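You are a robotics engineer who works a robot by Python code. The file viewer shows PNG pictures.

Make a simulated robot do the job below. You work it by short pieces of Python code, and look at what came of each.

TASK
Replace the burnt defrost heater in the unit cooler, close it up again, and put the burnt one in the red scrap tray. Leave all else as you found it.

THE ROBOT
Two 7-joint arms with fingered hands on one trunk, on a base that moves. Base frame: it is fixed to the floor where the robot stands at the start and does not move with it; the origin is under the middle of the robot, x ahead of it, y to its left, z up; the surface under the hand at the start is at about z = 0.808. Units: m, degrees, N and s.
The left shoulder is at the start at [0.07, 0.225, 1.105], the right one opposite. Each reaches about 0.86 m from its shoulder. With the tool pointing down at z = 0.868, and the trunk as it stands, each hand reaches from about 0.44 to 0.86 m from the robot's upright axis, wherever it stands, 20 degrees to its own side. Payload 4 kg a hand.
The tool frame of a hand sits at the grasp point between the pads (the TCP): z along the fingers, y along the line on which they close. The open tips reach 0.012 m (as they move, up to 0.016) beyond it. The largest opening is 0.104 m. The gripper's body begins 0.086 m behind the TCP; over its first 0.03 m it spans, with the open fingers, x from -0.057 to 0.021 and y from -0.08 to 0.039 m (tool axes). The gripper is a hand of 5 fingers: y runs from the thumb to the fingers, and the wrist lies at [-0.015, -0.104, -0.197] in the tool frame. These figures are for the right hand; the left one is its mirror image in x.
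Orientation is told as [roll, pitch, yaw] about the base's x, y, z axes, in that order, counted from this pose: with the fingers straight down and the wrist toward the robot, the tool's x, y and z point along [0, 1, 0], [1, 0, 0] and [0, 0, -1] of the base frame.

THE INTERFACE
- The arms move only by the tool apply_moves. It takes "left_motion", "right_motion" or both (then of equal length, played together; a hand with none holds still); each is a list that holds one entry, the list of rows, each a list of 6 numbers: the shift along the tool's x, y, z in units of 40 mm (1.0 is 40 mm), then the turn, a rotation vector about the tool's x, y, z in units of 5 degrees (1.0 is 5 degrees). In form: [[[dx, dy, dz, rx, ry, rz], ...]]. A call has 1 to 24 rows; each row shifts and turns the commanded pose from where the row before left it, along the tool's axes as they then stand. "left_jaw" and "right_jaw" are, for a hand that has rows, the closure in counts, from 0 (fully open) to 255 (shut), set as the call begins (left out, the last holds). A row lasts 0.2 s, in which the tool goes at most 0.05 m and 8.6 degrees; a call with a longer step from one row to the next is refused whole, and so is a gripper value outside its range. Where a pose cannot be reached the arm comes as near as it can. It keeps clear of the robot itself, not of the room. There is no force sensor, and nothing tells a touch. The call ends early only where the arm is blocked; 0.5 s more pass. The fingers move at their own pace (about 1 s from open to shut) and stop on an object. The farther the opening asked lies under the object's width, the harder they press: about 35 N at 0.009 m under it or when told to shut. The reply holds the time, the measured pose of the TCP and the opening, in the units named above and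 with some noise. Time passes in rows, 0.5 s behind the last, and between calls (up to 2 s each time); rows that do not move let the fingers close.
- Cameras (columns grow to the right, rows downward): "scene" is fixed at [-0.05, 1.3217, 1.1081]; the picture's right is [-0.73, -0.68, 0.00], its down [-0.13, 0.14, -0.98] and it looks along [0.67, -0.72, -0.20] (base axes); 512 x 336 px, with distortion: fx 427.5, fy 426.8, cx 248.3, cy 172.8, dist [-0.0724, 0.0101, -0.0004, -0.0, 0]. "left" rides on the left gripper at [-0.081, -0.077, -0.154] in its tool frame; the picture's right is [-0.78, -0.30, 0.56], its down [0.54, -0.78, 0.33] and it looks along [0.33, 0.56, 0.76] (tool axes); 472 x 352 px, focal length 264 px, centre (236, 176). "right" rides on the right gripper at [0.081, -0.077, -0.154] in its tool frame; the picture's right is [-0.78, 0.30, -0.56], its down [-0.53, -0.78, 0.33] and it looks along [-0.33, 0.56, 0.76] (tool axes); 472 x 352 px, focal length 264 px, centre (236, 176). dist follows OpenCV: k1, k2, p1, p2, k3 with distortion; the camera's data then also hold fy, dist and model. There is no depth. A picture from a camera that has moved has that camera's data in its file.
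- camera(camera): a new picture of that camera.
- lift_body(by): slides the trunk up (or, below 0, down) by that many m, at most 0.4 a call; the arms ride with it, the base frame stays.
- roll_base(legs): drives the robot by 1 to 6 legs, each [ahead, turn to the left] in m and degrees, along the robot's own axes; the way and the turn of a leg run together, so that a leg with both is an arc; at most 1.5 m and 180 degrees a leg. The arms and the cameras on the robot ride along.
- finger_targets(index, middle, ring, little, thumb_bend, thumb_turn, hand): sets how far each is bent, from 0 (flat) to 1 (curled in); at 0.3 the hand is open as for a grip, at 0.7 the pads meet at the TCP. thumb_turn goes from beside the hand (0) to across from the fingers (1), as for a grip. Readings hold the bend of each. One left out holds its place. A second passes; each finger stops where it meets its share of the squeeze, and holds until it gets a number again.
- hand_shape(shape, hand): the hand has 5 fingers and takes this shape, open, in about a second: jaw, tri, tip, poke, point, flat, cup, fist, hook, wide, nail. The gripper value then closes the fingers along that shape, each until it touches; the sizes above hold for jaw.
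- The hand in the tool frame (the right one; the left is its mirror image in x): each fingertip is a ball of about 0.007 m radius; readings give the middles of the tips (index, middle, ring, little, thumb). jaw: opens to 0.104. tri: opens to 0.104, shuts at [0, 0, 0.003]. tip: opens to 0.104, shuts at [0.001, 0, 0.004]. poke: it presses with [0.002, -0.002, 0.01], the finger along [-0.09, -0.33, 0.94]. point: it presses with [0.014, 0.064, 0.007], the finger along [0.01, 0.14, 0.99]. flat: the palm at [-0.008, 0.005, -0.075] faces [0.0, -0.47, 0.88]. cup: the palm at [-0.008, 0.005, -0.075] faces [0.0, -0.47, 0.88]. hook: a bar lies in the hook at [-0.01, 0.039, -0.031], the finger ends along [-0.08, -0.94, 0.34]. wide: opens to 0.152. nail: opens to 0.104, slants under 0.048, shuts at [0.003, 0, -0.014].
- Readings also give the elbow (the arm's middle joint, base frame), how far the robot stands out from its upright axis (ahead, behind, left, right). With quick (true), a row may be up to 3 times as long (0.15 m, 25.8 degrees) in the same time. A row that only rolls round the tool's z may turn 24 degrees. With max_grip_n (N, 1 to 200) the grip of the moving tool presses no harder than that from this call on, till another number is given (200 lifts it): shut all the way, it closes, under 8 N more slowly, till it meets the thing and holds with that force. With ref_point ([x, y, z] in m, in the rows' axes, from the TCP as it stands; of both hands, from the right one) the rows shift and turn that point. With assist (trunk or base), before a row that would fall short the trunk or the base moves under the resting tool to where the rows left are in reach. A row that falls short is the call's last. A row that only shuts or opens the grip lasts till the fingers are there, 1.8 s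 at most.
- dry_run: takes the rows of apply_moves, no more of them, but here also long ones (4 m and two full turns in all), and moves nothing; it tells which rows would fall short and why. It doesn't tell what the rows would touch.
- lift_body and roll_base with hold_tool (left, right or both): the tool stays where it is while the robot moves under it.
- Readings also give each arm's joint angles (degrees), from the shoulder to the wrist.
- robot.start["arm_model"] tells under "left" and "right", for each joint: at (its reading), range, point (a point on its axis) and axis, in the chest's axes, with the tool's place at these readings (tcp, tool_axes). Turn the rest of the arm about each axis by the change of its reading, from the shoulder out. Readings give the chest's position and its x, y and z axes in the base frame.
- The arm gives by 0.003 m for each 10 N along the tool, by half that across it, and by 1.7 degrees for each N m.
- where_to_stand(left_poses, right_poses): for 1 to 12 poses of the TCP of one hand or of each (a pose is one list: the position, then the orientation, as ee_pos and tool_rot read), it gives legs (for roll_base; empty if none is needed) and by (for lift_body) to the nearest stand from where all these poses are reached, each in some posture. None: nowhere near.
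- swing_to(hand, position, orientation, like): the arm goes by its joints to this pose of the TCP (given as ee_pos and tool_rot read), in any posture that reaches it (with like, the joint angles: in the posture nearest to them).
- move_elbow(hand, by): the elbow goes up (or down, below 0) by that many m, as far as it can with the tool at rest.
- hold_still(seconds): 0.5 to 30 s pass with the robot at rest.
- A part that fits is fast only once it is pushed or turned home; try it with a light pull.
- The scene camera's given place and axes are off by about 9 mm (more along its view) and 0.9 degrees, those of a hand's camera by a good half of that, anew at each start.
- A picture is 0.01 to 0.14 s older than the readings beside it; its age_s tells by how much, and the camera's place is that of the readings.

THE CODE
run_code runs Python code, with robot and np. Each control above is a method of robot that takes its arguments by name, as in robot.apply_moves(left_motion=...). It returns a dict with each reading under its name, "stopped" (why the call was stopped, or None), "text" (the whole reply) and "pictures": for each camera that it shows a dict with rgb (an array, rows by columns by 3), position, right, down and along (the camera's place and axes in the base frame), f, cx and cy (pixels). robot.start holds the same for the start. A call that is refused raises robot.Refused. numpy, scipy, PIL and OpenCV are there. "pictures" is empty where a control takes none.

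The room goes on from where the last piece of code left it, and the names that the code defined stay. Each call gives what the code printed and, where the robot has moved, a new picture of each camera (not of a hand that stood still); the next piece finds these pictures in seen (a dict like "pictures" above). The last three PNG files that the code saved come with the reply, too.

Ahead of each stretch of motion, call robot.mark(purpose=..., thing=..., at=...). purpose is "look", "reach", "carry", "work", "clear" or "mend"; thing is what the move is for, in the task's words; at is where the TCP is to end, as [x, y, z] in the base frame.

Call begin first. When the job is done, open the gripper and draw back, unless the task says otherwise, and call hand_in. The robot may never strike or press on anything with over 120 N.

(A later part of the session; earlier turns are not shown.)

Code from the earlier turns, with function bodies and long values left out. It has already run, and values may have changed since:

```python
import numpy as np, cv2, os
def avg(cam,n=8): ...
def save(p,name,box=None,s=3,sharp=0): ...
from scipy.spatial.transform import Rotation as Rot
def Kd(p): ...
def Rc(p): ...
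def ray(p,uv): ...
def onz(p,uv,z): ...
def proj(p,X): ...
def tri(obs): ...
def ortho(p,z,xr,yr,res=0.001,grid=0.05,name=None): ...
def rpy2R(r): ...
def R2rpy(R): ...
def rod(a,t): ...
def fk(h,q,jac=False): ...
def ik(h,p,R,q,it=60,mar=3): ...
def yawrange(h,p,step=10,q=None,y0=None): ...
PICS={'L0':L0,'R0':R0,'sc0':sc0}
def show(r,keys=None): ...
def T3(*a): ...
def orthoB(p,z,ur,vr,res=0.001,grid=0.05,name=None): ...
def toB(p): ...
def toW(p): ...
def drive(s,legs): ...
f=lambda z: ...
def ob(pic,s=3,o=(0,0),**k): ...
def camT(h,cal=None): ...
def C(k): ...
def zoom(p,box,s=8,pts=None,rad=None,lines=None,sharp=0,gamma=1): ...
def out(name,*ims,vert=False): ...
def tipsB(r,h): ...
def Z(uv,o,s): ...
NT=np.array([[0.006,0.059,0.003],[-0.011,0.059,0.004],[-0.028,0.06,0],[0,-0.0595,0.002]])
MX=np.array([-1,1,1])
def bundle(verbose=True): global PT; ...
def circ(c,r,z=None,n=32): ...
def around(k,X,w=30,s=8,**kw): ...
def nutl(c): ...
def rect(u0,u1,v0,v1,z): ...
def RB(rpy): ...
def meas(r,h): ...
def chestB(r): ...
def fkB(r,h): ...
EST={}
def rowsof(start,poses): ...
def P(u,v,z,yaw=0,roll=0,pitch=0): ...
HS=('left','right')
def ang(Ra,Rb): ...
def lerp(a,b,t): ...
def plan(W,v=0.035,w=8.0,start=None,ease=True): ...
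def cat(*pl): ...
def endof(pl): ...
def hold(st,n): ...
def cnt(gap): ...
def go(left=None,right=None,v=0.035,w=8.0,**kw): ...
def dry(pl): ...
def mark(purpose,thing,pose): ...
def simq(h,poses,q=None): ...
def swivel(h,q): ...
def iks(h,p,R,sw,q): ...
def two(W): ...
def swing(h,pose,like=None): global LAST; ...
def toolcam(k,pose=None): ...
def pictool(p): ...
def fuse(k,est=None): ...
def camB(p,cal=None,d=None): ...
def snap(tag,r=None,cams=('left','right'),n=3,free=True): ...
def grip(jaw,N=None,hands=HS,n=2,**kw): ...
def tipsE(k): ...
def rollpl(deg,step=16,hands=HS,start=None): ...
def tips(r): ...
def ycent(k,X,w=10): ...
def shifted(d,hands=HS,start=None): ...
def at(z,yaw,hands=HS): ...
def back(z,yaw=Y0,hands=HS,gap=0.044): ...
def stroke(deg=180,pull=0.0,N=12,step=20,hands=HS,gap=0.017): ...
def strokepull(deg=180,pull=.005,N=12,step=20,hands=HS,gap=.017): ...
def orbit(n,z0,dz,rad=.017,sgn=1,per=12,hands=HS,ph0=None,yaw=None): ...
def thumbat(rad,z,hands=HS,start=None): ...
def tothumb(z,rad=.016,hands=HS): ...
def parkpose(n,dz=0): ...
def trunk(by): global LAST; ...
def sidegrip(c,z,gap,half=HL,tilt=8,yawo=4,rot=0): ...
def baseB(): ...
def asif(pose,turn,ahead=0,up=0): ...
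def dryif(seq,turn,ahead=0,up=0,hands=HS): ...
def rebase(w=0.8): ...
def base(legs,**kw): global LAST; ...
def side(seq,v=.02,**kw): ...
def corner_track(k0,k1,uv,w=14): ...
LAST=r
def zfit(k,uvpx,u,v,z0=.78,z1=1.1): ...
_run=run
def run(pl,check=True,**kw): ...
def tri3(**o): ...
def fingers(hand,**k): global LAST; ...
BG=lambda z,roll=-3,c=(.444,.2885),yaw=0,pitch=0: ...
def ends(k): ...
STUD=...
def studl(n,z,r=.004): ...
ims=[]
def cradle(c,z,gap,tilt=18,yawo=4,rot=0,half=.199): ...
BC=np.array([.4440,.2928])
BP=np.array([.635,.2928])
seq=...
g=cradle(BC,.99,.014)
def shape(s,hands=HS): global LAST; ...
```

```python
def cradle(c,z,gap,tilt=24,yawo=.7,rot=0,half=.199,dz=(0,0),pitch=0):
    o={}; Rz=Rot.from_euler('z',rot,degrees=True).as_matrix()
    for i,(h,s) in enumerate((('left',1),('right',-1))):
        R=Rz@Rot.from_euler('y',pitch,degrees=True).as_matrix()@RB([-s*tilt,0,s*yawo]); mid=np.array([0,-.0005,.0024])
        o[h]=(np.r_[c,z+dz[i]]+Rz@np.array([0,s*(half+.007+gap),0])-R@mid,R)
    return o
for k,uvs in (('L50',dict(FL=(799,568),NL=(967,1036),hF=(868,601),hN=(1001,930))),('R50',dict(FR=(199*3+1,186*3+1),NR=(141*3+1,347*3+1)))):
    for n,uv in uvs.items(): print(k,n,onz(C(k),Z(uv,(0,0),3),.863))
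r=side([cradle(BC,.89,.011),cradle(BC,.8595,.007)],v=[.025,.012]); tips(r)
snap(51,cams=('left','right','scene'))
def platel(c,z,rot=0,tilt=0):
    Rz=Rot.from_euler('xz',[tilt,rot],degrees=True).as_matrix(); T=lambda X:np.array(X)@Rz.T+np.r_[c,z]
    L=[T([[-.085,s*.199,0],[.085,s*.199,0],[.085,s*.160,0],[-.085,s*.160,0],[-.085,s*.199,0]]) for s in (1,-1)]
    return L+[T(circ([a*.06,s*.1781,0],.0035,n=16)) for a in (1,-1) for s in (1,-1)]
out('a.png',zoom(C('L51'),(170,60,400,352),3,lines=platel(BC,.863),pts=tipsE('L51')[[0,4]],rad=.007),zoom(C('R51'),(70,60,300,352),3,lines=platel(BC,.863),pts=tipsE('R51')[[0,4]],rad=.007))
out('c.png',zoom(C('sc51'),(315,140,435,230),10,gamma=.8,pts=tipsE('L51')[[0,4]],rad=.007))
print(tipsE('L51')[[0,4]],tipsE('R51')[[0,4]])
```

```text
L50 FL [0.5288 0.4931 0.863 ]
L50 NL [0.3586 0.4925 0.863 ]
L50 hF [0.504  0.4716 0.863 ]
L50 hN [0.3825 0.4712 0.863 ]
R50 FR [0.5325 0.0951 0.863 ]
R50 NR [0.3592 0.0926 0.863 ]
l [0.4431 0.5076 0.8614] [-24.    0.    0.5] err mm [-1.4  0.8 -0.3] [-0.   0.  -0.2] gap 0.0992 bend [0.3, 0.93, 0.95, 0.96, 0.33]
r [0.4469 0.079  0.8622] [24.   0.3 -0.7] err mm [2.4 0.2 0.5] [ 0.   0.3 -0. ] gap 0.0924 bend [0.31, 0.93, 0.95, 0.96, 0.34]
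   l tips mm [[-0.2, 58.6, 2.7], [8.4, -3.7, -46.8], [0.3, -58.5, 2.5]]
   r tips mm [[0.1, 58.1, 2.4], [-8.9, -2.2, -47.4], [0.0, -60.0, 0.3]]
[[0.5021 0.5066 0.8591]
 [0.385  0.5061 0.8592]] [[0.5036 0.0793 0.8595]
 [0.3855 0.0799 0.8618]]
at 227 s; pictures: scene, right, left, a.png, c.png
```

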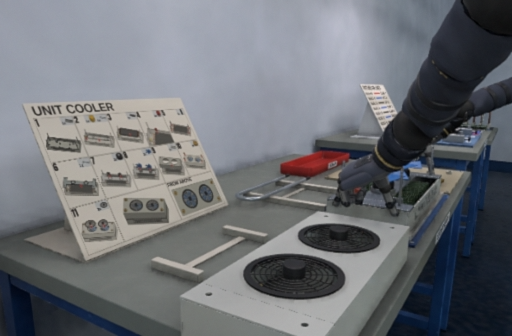

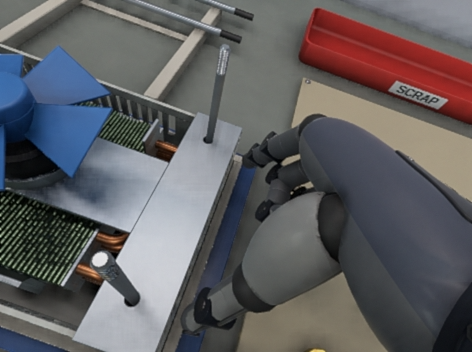

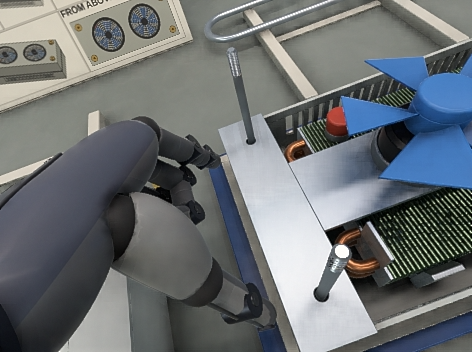

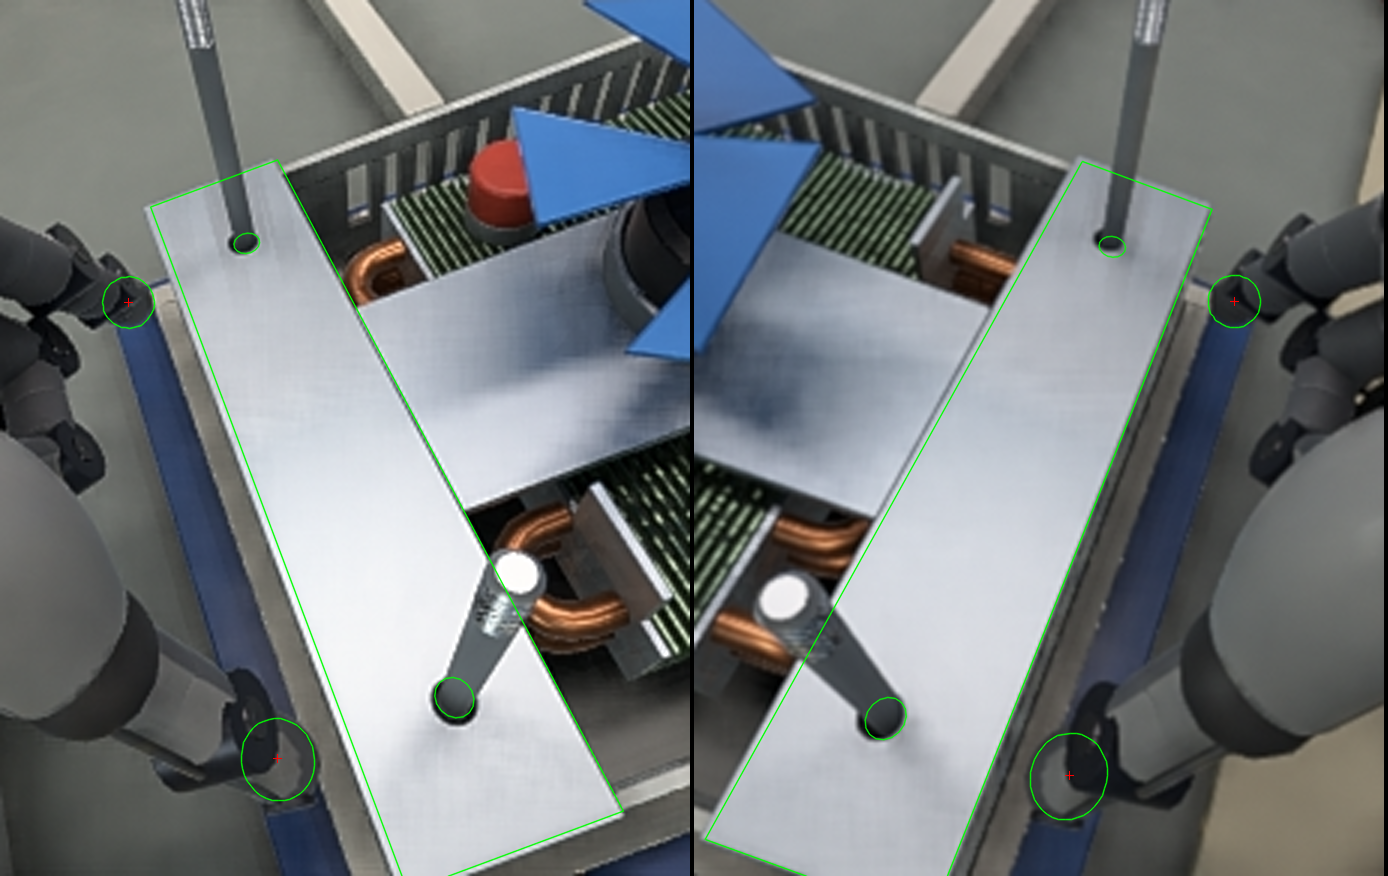

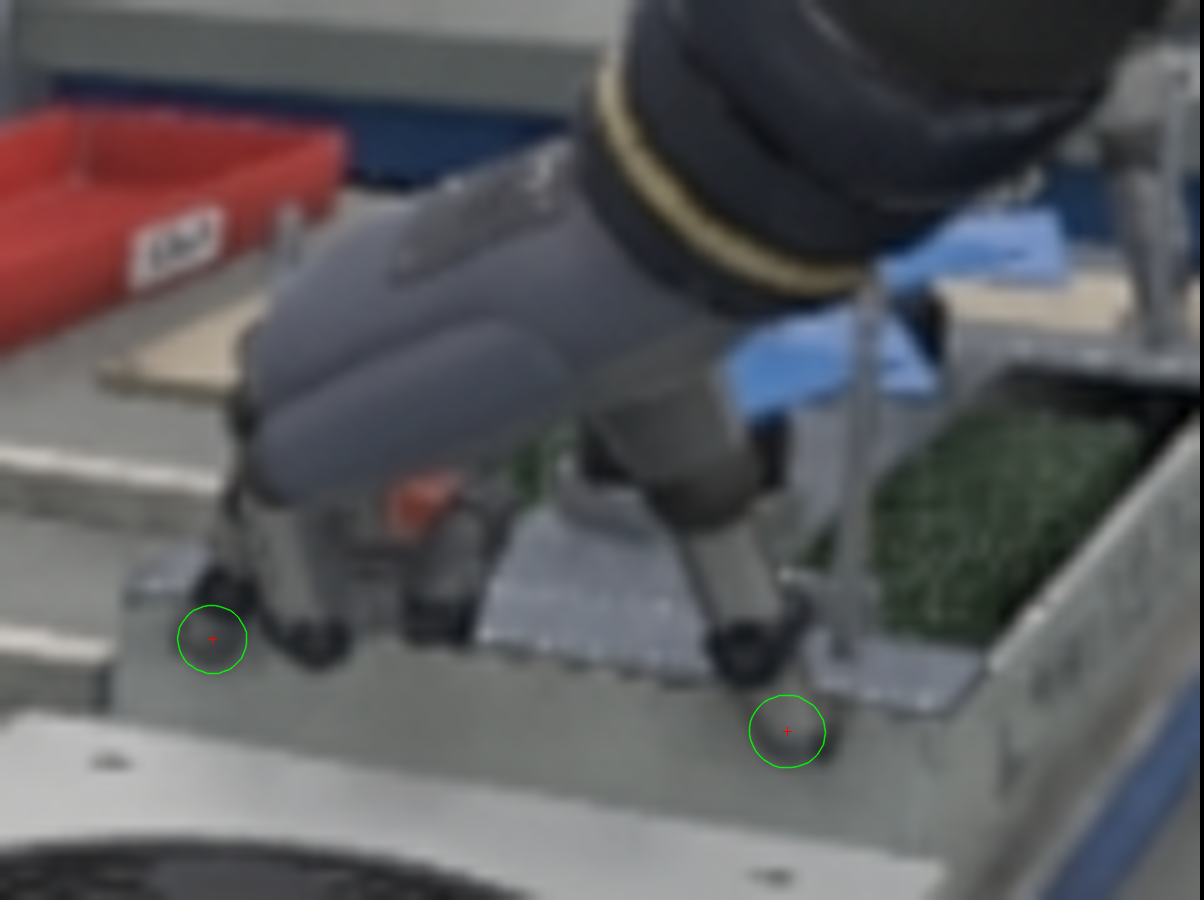

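```python
BC=np.array([.4440,.2931])
mark('carry','fan bridge with its fans',cradle(BP,.812,-.006)['right'])
r=side([cradle(BC,.859,.001,dz=(0,-.001)),cradle(BC,.859,-.005,dz=(0,-.001))],v=[.006,.003],free=False); tips(r)
snap(52,cams=('left','right','scene'),free=False,n=2)
r=side([cradle(BC,.867,-.0055,dz=(0,-.001)),cradle(BC,.877,-.007,dz=(0,-.001))],v=.004,free=False); tips(r)
snap(53,cams=('left','right','scene'),free=False,n=2)
out('a.png',zoom(C('L52'),(170,60,400,352),3),zoom(C('L53'),(170,60,400,352),3))
out('b.png',zoom(C('R52'),(70,60,300,352),3),zoom(C('R53'),(70,60,300,352),3))
out('c.png',zoom(C('sc53'),(315,140,455,230),9,gamma=.8))
```

```text
l [0.4435 0.4978 0.8606] [-24.    0.1   0.7] err mm [-1.   2.7 -0.6] [-0.   0.1 -0. ] gap 0.0909 bend [0.31, 0.93, 0.95, 0.96, 0.35]
r [0.4451 0.0885 0.8605] [23.8  0.1 -0.5] err mm [ 0.6 -2.6  0.3] [-0.2  0.1  0.2] gap 0.0911 bend [0.31, 0.93, 0.95, 0.96, 0.34]
   l tips mm [[0.8, 57.7, 2.7], [8.4, -3.7, -46.8], [3.7, -61.1, 1.2]]
   r tips mm [[-0.9, 58.2, 2.5], [-8.9, -2.2, -47.4], [-3.2, -60.5, 0.7]]
l [0.4459 0.4931 0.8784] [-24.    0.1   0.6] err mm [ 1.4 -0.  -0.8] [-0.   0.1 -0.1] gap 0.0941 bend [0.32, 0.93, 0.95, 0.96, 0.35]
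r [0.4439 0.0926 0.879 ] [24.  -0.2 -0.7] err mm [-0.6 -0.5  0.8] [-0.  -0.2 -0. ] gap 0.0953 bend [0.32, 0.93, 0.95, 0.96, 0.33]
   l tips mm [[0.7, 54.9, 3.6], [8.4, -3.7, -46.8], [-0.2, -58.9, 1.9]]
   r tips mm [[1.4, 54.7, 3.1], [-8.9, -2.2, -47.4], [1.4, -58.8, 1.9]]
at 231 s; pictures: scene, right, left, a.png, b.png, c.png
```

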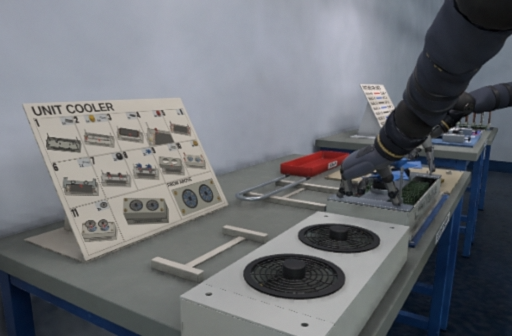

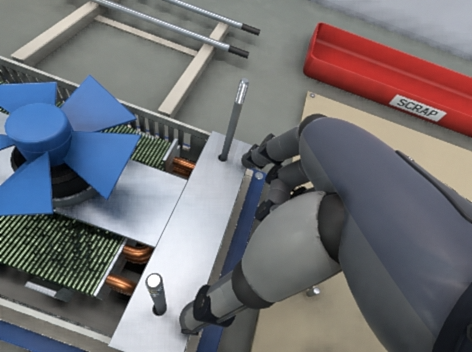

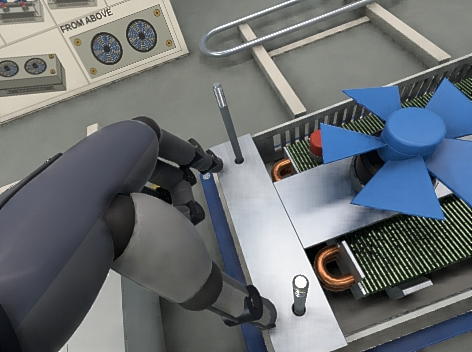

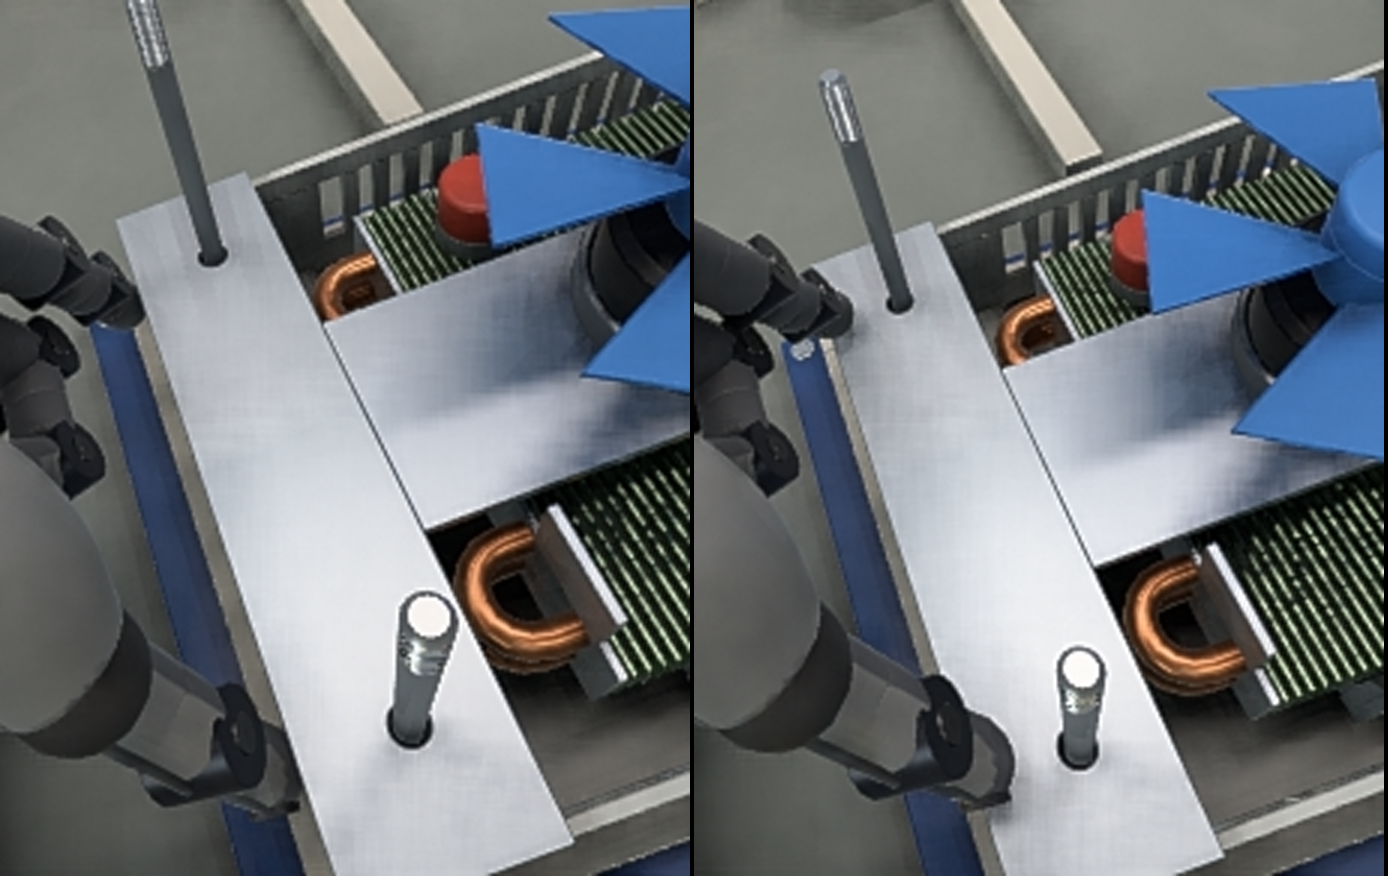

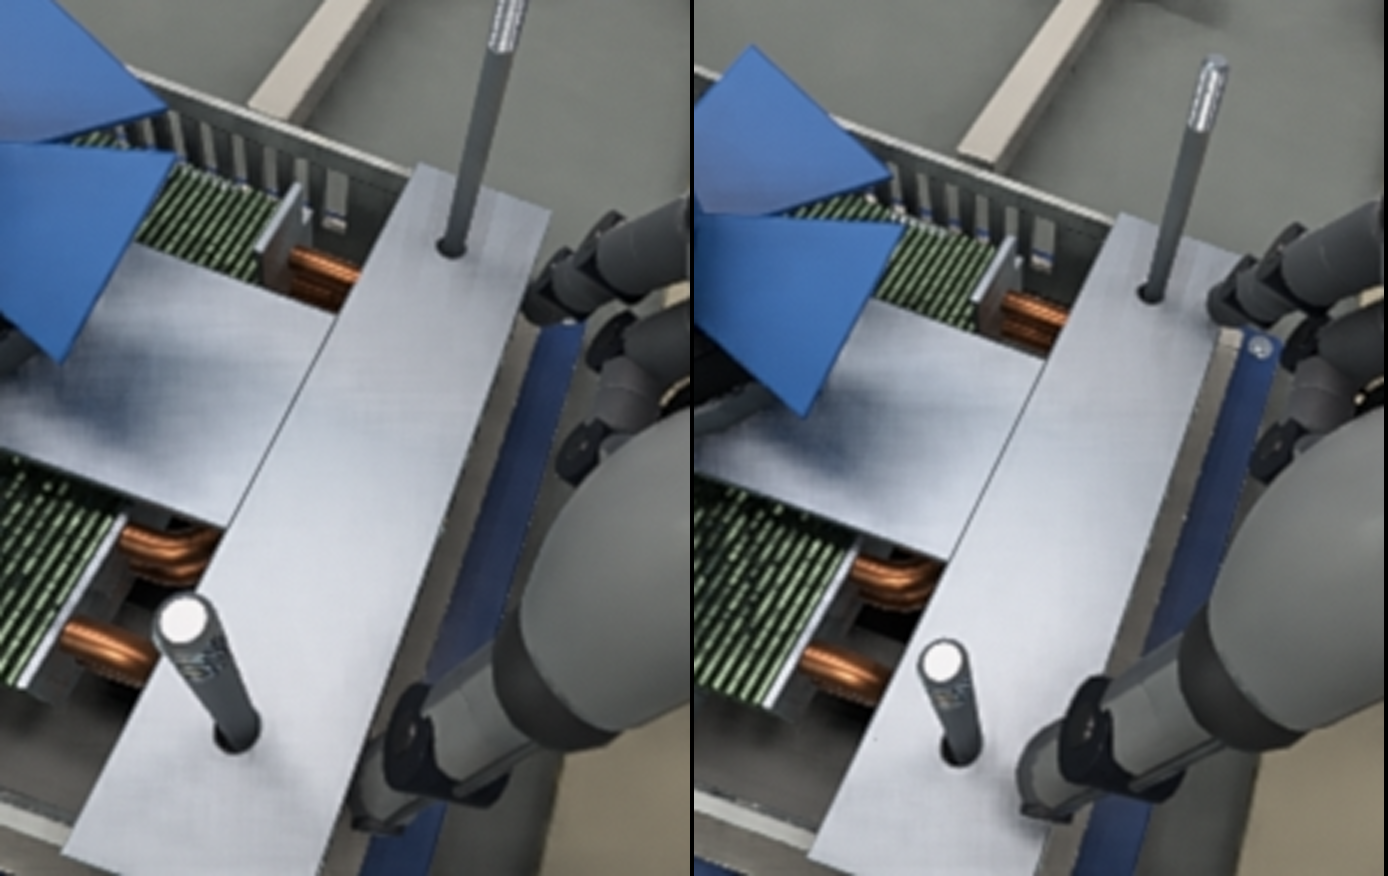

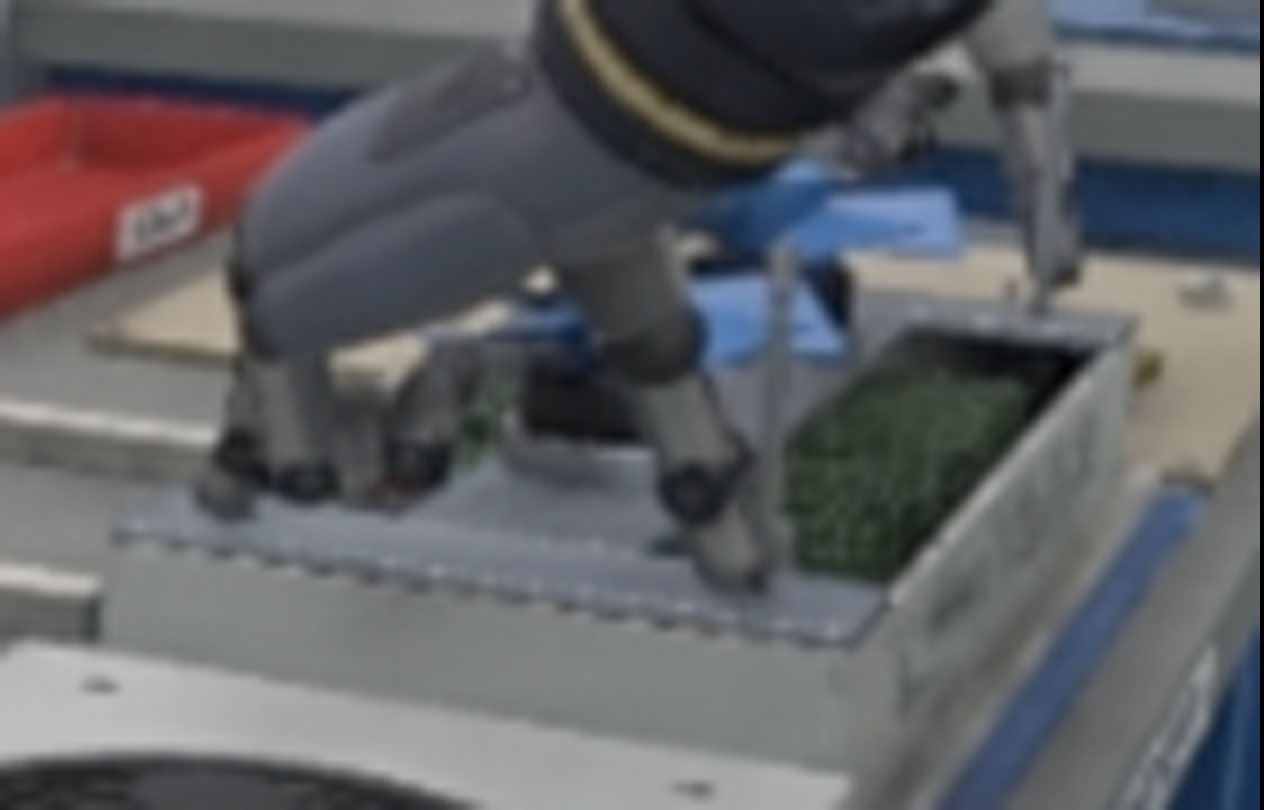

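```python
def Lz(uv,o): return Z(uv,o,3)
for n,o in dict(
 bendNL=[('L53',Z((1140-694,612),(170,60),3)),('L50',Z((1043,843),(0,0),3)),('R40',Z((150,880),(45,165),9))],
 earNL_a=[('L53',Z((1213-694,545),(170,60),3)),('L50',Z((1094,800),(0,0),3)),('L51',Z((596,485),(170,60),3)),('R40',Z((403,782),(45,165),9))],
 earNL_b=[('L53',Z((1275-694,658),(170,60),3)),('L50',Z((1135,876),(0,0),3)),('L51',Z((668,597),(170,60),3))],
 earFR_a=[('R53',Z((1012-694,240),(70,60),3)),('R51',Z((957-694,179),(70,60),3)),('L42',Z((1331,334),(0,0),3)),('R44',Z((274,127),(0,150),4))],
 earFR_b=[('R53',Z((972-694,298),(70,60),3)),('R51',Z((915-694,247),(70,60),3)),('R44',Z((213,208),(0,150),4))]).items():
    X,e=tri([(C(k),uv) for k,uv in o]); print(n,X,np.round(np.abs(e).max(),1))
out('a.png',ortho(C('L53'),.846,(.36,.53),(.40,.50),.0002,.01),ortho(C('R40'),.846,(.36,.53),(.40,.50),.0002,.01))
out('b.png',ortho(C('R53'),.846,(.36,.53),(.09,.19),.0002,.01),ortho(C('R42'),.846,(.36,.53),(.09,.19),.0002,.01))
```

```text
bendNL [0.3995 0.4478 0.8681] 6.4
earNL_a [0.4108 0.4284 0.868 ] 2.4
earNL_b [0.3861 0.428  0.8675] 1.1
earFR_a [0.5015 0.1561 0.87  ] 0.9
earFR_b [0.4782 0.1564 0.8697] 0.9
at 231 s; pictures: a.png, b.png
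```

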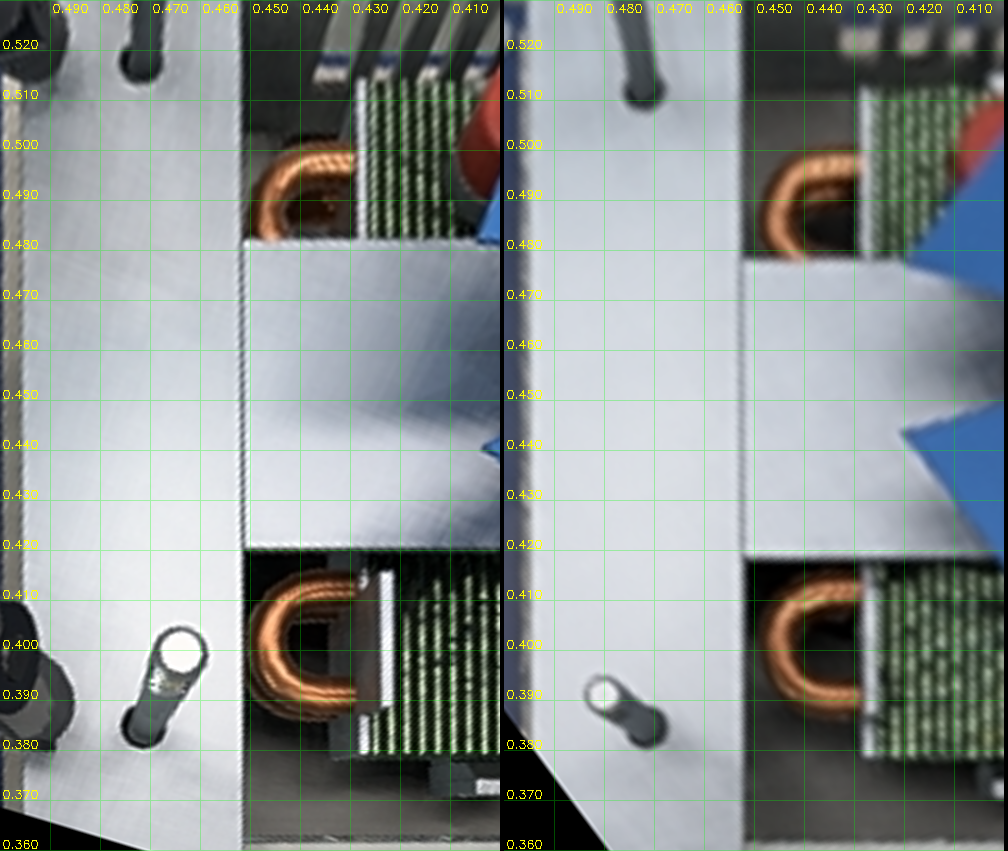

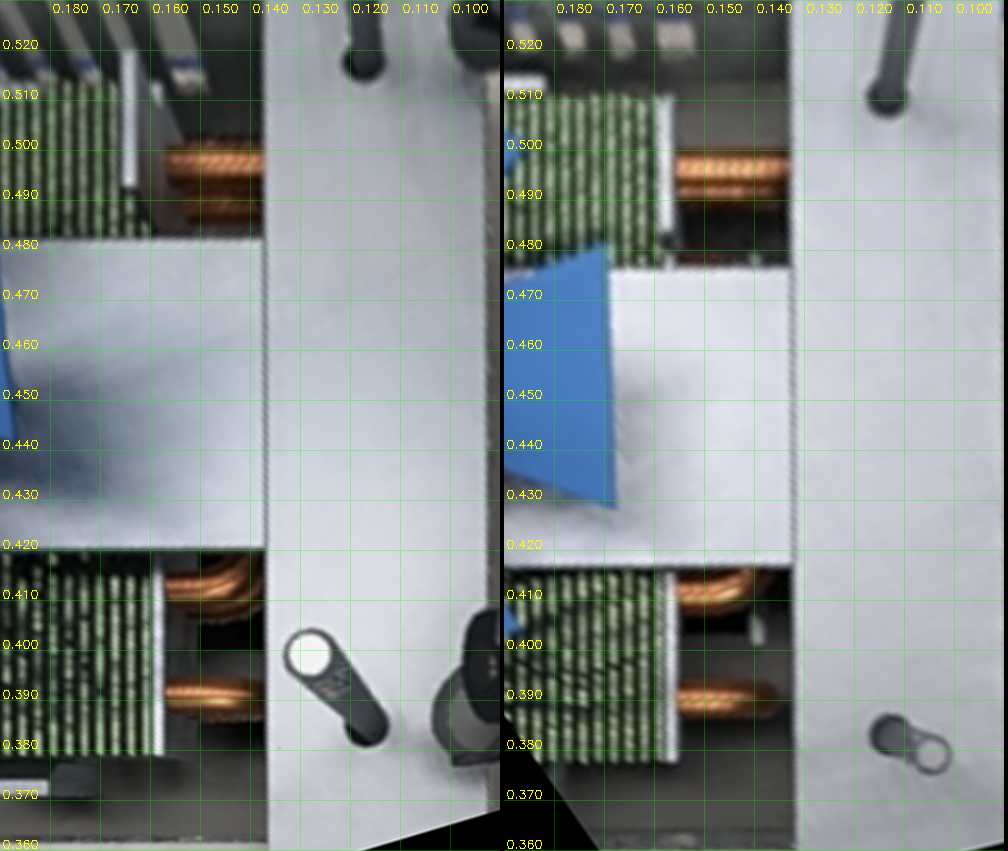

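```python
def beam(c,z,rot=0,dz=(0,0),dv=(0,0),pitch=0):
    o={}; Rz=Rot.from_euler('z',rot,degrees=True).as_matrix()
    for i,(h,s) in enumerate((('left',1),('right',-1))):
        o[h]=(np.r_[c,z+dz[i]]+Rz@np.array([0,s*.1485+dv[i],0]),Rz@RB([0,0,0])@Rot.from_rotvec([np.radians(pitch),0,0]).as_matrix())
    return o
rebase(.3)
mark('reach','fan bridge: both ends of the beam',beam(BC,.862)['right'])
seq=[cradle(BC,.895,.008),cradle(BC,.965,.004,tilt=12),beam(BC,.975),beam(BC,.93),beam(BC,.888)]
r=side(seq,v=[.02,.03,.03,.025,.02],jaw=cnt(.074)); tips(r)
snap(54,cams=('left','right','scene'))
dn=lambda k:[t-[0,0,t[2]-.862] for t in tipsE(k)[[0,4]]]
print(tipsE('L54')[[0,4]],tipsE('R54')[[0,4]])
out('a.png',zoom(C('L54'),(150,110,350,352),3,lines=platel(BC,.863)+[circ(t,.007) for t in dn('L54')]),zoom(C('R54'),(120,110,320,352),3,lines=platel(BC,.863)+[circ(t,.007) for t in dn('R54')]))
out('c.png',zoom(C('sc54'),(315,110,455,230),8,gamma=.8))
```

```text
Traceback (most recent call last):
  File "code71", line 10, in <module>
    r=side(seq,v=[.02,.03,.03,.025,.02],jaw=cnt(.074)); tips(r)
  File "code49", line 6, in side
    def side(seq,v=.02,**kw): return run(plan({h:[s[h] for s in seq] for h in HS},v=v),**kw)
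                                     ~~~^^^^^^^^^^^^^^^^^^^^^^^^^^^^^^^^^^^^^^^^^^^^^^^^^^^^
  File "code58", line 8, in run
    if 'every row is in reach' not in t: raise RuntimeError('\n'.join(l for l in t.split('\n') if 'fingertips' not in l))
                                         ^^^^^^^^^^^^^^^^^^^^^^^^^^^^^^^^^^^^^^^^^^^^^^^^^^^^^^^^^^^^^^^^^^^^^^^^^^^^^^^^
RuntimeError: right hand would fall short: row 9, 11 (row 9: joint 5 at its end (1 is at the shoulder); short by 0.015 m and 0.0 degrees; another posture of the arm reaches the last pose; with assist the robot looks for a place from which the rows are in reach)
at 231 s; pictures: scene
```

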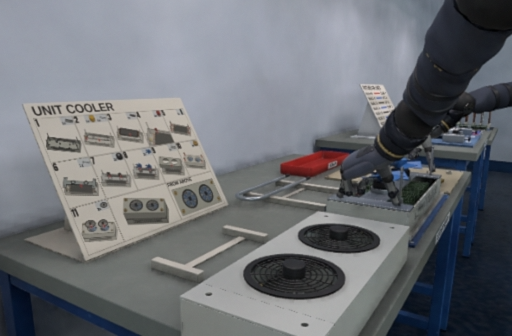

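```python
dryif([beam(BC,.968),beam(BC,.942),beam(BC,.972),beam(BP,.972)],0,0,0.0) if False else None
def trunk(by):
    global LAST
    z0=LAST['chest position'][2]; r=robot.lift_body(by=by); LAST=r
    for h in HS:
        m=meas(r,h); e=(EST[h][0]+[0,0,by],EST[h][1]); print(h[0],m[0],'err',np.round((m[0]-e[0])*1000,1)); EST[h]=e
    print('chest',z0,'->',r['chest position'][2],r['stopped']); return r
sq=[beam(BC,.878),beam(BC,.862),beam(BP,.862)]; dry(plan({h:[s[h] for s in sq] for h in HS}))
r=trunk(0.09); rebase(.3)
r=side([beam(BC,.968)],v=.025,jaw=cnt(.074)); tips(r)
r=trunk(-0.08); rebase(.3)
snap(54,cams=('left','right','scene'))
dn=lambda k:[t-[0,0,t[2]-.862] for t in tipsE(k)[[0,4]]]
print(tipsE('L54')[[0,4]],tipsE('R54')[[0,4]])
out('a.png',zoom(C('L54'),(150,110,350,352),3,lines=platel(BC,.863)+[circ(t,.007) for t in dn('L54')]),zoom(C('R54'),(120,110,320,352),3,lines=platel(BC,.863)+[circ(t,.007) for t in dn('R54')]))
out('c.png',zoom(C('sc54'),(315,110,455,230),8,gamma=.8))
```

```text
right hand would fall short: row 3, 4 (row 3: joint 5 at its end (1 is at the shoulder); short by 0.018 m and 8.0 degrees; another posture of the arm reaches the last pose; with assist the robot looks for a place from which the rows are in reach)
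l [0.4448 0.4922 0.9687] err [-0.1 -0.9 -0.3]
r [0.4451 0.0922 0.9688] err [ 0.7 -0.8  0.4]
chest 1.2919 -> 1.3823 None
Traceback (most recent call last):
  File "code72", line 11, in <module>
    r=side([beam(BC,.968)],v=.025,jaw=cnt(.074)); tips(r)
  File "code49", line 6, in side
    def side(seq,v=.02,**kw): return run(plan({h:[s[h] for s in seq] for h in HS},v=v),**kw)
                                     ~~~^^^^^^^^^^^^^^^^^^^^^^^^^^^^^^^^^^^^^^^^^^^^^^^^^^^^
  File "code58", line 8, in run
    if 'every row is in reach' not in t: raise RuntimeError('\n'.join(l for l in t.split('\n') if 'fingertips' not in l))
                                         ^^^^^^^^^^^^^^^^^^^^^^^^^^^^^^^^^^^^^^^^^^^^^^^^^^^^^^^^^^^^^^^^^^^^^^^^^^^^^^^^
RuntimeError: right hand would fall short: row 3, 4, 5 (row 3: joint 5 at its end (1 is at the shoulder); short by 0.008 m and 4.0 degrees; another posture of the arm reaches the last pose; with assist the robot looks for a place from which the rows are in reach)
at 235 s; pictures: scene, right, left
```

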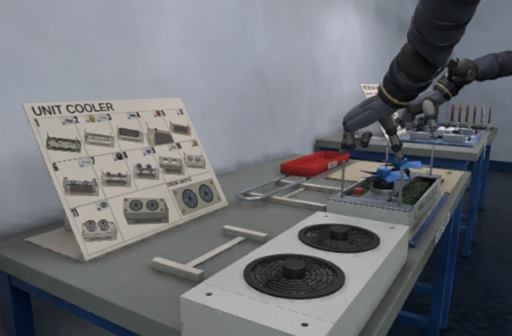

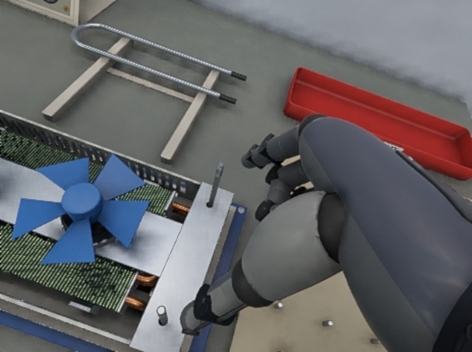

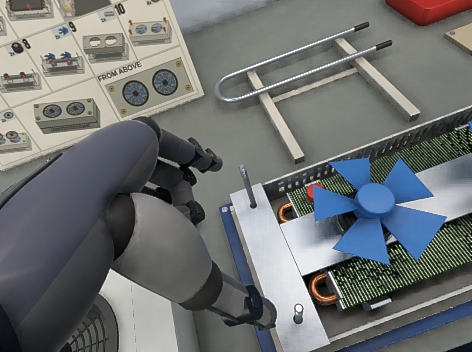

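```python
import inspect
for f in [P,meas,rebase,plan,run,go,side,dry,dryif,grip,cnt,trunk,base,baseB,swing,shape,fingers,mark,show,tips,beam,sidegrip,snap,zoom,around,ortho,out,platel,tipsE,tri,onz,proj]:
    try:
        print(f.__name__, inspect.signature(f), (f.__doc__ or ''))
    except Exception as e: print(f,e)
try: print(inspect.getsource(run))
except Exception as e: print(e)
snap(54)
print(baseB())
print(EST)
```

```text
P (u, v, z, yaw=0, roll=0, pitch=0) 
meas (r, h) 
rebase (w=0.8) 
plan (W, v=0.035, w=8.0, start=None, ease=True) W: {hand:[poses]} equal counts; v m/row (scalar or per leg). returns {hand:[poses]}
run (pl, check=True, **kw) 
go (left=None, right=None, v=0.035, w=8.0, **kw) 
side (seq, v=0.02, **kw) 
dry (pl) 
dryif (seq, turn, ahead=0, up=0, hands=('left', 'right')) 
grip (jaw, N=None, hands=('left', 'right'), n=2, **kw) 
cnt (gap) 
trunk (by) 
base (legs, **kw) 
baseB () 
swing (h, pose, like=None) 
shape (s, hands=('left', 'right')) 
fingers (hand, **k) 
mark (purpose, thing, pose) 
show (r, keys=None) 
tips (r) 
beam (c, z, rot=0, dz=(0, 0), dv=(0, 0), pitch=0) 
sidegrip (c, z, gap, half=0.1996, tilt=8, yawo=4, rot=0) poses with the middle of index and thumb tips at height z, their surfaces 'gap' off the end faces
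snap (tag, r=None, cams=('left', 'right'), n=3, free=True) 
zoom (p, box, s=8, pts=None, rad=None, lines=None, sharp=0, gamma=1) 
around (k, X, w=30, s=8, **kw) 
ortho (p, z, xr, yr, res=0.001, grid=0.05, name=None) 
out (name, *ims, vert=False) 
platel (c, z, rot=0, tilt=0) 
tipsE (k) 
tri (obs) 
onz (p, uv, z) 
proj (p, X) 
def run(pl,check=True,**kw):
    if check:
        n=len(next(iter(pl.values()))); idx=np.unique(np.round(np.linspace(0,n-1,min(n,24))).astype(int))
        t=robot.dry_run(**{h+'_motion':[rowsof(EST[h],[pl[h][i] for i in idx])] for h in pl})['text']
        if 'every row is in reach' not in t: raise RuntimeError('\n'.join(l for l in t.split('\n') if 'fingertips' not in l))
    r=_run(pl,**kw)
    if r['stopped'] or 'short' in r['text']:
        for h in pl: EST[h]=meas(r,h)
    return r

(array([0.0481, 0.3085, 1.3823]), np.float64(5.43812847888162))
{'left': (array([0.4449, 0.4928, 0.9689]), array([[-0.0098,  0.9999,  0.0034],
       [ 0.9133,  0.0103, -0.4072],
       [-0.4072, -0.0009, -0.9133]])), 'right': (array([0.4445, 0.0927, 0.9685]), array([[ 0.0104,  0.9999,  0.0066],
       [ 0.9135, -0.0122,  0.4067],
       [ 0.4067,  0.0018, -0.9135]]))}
at 237 s; pictures: none, as the robot has not moved
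```

```python
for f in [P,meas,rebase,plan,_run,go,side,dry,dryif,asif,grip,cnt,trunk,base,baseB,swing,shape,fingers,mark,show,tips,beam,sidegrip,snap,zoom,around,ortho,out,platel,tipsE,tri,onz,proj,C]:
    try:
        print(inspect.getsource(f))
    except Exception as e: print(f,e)
from PIL import Image
out('a',PICS['sc54']['rgb']); out('b',PICS['L54']['rgb'],PICS['R54']['rgb'])
```

```text
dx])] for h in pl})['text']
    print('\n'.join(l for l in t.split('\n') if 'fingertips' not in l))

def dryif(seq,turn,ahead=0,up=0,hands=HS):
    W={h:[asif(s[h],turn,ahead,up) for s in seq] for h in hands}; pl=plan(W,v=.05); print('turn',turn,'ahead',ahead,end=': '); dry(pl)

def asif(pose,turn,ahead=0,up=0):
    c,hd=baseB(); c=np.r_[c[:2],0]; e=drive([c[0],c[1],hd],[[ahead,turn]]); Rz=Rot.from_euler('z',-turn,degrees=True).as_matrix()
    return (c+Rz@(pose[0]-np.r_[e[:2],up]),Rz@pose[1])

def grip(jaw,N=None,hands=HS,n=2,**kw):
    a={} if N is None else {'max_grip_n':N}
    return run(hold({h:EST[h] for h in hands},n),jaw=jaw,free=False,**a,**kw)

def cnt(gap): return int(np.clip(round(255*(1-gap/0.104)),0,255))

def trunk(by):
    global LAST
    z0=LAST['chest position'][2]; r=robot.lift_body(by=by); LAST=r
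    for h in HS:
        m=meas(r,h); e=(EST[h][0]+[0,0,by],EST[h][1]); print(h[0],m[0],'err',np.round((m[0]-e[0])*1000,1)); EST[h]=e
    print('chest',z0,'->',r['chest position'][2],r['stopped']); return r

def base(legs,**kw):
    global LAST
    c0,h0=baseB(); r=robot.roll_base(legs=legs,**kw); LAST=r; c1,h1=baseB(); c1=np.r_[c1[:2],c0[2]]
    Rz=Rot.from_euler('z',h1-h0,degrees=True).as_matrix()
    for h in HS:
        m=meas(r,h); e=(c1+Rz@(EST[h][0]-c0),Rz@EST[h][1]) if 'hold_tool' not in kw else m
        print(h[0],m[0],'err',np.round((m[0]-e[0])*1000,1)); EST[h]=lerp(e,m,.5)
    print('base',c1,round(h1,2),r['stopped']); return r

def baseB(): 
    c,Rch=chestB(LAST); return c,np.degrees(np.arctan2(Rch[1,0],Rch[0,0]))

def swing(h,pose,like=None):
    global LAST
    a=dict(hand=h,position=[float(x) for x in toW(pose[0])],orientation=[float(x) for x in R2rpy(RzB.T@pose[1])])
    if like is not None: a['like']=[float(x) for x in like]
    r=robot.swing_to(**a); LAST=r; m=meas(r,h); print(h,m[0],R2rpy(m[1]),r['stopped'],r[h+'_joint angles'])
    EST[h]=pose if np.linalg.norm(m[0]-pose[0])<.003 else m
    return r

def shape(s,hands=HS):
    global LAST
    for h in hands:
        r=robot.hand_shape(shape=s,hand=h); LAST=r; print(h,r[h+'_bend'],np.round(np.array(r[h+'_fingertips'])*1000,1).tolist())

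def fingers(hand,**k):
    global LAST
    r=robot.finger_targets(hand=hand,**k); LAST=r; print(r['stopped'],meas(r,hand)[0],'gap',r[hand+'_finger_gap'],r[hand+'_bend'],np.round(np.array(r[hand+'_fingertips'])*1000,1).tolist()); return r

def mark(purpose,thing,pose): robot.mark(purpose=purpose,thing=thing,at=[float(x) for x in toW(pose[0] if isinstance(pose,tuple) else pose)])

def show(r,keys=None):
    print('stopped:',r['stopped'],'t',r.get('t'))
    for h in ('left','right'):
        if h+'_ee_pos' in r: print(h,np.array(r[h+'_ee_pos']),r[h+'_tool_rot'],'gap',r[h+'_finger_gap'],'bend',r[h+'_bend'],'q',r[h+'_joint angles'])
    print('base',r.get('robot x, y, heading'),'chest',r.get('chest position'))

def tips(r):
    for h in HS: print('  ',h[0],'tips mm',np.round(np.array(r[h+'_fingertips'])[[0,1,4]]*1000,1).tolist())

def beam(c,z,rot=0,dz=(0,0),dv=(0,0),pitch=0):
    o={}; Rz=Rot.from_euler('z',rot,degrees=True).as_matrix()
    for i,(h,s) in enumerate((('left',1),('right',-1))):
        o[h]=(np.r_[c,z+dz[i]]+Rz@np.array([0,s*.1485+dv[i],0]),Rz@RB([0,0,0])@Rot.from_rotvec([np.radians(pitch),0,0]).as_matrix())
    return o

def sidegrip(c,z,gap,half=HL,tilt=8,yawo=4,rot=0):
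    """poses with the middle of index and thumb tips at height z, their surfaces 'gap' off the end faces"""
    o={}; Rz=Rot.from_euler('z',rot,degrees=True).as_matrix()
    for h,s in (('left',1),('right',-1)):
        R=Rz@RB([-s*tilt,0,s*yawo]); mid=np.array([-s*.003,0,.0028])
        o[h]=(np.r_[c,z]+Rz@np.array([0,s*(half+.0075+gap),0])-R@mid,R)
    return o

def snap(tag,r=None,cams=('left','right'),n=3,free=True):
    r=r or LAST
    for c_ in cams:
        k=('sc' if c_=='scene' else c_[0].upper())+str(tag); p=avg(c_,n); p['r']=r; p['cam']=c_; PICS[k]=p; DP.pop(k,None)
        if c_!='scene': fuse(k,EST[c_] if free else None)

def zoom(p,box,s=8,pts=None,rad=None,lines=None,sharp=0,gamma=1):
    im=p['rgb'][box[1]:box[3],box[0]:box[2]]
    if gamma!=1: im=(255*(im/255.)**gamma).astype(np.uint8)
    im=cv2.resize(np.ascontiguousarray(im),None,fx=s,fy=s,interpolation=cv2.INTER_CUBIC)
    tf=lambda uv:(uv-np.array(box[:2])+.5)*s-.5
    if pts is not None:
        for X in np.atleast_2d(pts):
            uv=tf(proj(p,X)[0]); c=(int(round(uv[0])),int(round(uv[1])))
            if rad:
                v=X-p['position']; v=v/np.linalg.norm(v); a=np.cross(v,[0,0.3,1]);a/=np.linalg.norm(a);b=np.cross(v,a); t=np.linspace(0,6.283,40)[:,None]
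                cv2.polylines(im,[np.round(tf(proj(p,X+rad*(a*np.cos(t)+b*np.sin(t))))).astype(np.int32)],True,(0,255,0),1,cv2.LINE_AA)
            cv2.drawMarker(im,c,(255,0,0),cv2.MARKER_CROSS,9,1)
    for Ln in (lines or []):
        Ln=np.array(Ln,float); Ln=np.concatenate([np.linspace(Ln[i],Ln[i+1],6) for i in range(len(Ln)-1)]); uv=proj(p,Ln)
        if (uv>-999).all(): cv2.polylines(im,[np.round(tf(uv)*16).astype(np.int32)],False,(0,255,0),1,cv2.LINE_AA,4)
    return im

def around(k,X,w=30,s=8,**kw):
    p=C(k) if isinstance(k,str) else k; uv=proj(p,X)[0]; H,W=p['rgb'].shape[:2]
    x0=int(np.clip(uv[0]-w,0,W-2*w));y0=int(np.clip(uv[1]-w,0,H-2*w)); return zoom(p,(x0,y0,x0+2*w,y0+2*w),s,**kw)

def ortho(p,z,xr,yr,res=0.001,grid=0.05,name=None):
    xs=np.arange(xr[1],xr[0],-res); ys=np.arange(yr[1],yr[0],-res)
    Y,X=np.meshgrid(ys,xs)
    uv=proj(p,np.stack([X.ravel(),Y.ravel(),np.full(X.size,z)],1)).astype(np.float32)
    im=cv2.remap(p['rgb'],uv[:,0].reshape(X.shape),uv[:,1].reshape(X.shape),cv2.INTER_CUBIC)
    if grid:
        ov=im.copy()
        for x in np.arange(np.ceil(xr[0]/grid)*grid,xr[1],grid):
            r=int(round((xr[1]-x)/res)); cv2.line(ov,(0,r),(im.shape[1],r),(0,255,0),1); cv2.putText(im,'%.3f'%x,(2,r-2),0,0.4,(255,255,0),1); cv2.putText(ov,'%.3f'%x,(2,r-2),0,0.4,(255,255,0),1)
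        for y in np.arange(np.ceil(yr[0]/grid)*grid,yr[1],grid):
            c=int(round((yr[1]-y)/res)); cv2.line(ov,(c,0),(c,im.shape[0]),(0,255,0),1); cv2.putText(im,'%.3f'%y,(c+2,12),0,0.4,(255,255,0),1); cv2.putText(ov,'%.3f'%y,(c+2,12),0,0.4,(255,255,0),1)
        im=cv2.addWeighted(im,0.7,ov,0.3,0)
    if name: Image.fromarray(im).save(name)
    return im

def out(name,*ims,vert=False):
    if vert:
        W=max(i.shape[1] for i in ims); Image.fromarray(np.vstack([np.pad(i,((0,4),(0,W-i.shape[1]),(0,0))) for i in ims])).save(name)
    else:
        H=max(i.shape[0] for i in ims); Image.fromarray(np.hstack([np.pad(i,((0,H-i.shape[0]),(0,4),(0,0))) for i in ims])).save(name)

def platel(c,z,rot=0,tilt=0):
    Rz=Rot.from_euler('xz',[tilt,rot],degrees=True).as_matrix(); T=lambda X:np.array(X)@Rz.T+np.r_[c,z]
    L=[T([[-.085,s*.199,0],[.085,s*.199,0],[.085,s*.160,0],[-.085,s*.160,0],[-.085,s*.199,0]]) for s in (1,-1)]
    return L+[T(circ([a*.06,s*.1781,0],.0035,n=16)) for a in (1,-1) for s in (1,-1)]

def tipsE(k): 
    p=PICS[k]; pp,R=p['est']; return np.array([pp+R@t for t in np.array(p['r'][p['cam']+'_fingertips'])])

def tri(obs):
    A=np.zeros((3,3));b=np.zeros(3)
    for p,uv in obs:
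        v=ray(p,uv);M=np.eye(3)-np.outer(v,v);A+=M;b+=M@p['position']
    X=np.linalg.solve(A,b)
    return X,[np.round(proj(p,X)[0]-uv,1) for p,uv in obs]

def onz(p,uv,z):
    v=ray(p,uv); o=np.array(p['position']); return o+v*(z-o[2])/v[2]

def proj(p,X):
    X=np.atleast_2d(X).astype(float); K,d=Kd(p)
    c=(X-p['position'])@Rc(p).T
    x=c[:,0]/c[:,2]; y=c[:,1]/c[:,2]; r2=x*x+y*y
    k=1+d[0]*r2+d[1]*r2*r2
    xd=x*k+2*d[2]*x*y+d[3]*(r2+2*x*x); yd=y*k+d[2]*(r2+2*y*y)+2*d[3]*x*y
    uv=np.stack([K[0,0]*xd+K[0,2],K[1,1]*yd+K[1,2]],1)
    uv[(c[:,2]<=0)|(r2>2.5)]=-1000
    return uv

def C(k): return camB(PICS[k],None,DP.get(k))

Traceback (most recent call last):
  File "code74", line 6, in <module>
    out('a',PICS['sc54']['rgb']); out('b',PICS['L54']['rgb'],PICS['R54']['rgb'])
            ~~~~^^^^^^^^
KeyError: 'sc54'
at 237 s; pictures: none, as the robot has not moved
```

```python
snap(54,cams=('scene',))
out('a.png',cv2.resize(PICS['sc54']['rgb'],None,fx=2,fy=2,interpolation=cv2.INTER_CUBIC)); out('b.png',*[cv2.resize(PICS[k]['rgb'],None,fx=2,fy=2,interpolation=cv2.INTER_CUBIC) for k in ('L54','R54')])
show(LAST)
am=robot.start['arm_model']
for h in HS:
    print(h,[ (j['range']) for j in (am[h]['joints'] if 'joints' in am[h] else [])], am[h].keys() if isinstance(am[h],dict) else type(am[h]))
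```

```text
stopped: None t 234.5
left [0.3437 0.5674 0.9687] [-24.1, 0.1, 11.3] gap 0.0947 bend [0.32, 0.93, 0.95, 0.96, 0.35, 0.98] q [61.5, 61.0, -108.5, 122.1, 5.4, -37.0, 107.5]
right [0.4196 0.1747 0.9688] [24.0, -0.2, 10.2] gap 0.1039 bend [0.3, 0.93, 0.95, 0.96, 0.3, 0.97] q [-25.9, 58.4, -11.5, 126.2, -153.9, 37.8, -119.9]
base [-0.0148, 0.3094, 16.4] chest [-0.0111, 0.312, 1.3823]
left [] dict_keys(['at', 'range', 'point', 'axis', 'slides', 'tcp', 'tool_axes'])
right [] dict_keys(['at', 'range', 'point', 'axis', 'slides', 'tcp', 'tool_axes'])
at 239 s; pictures: a.png, b.png
```

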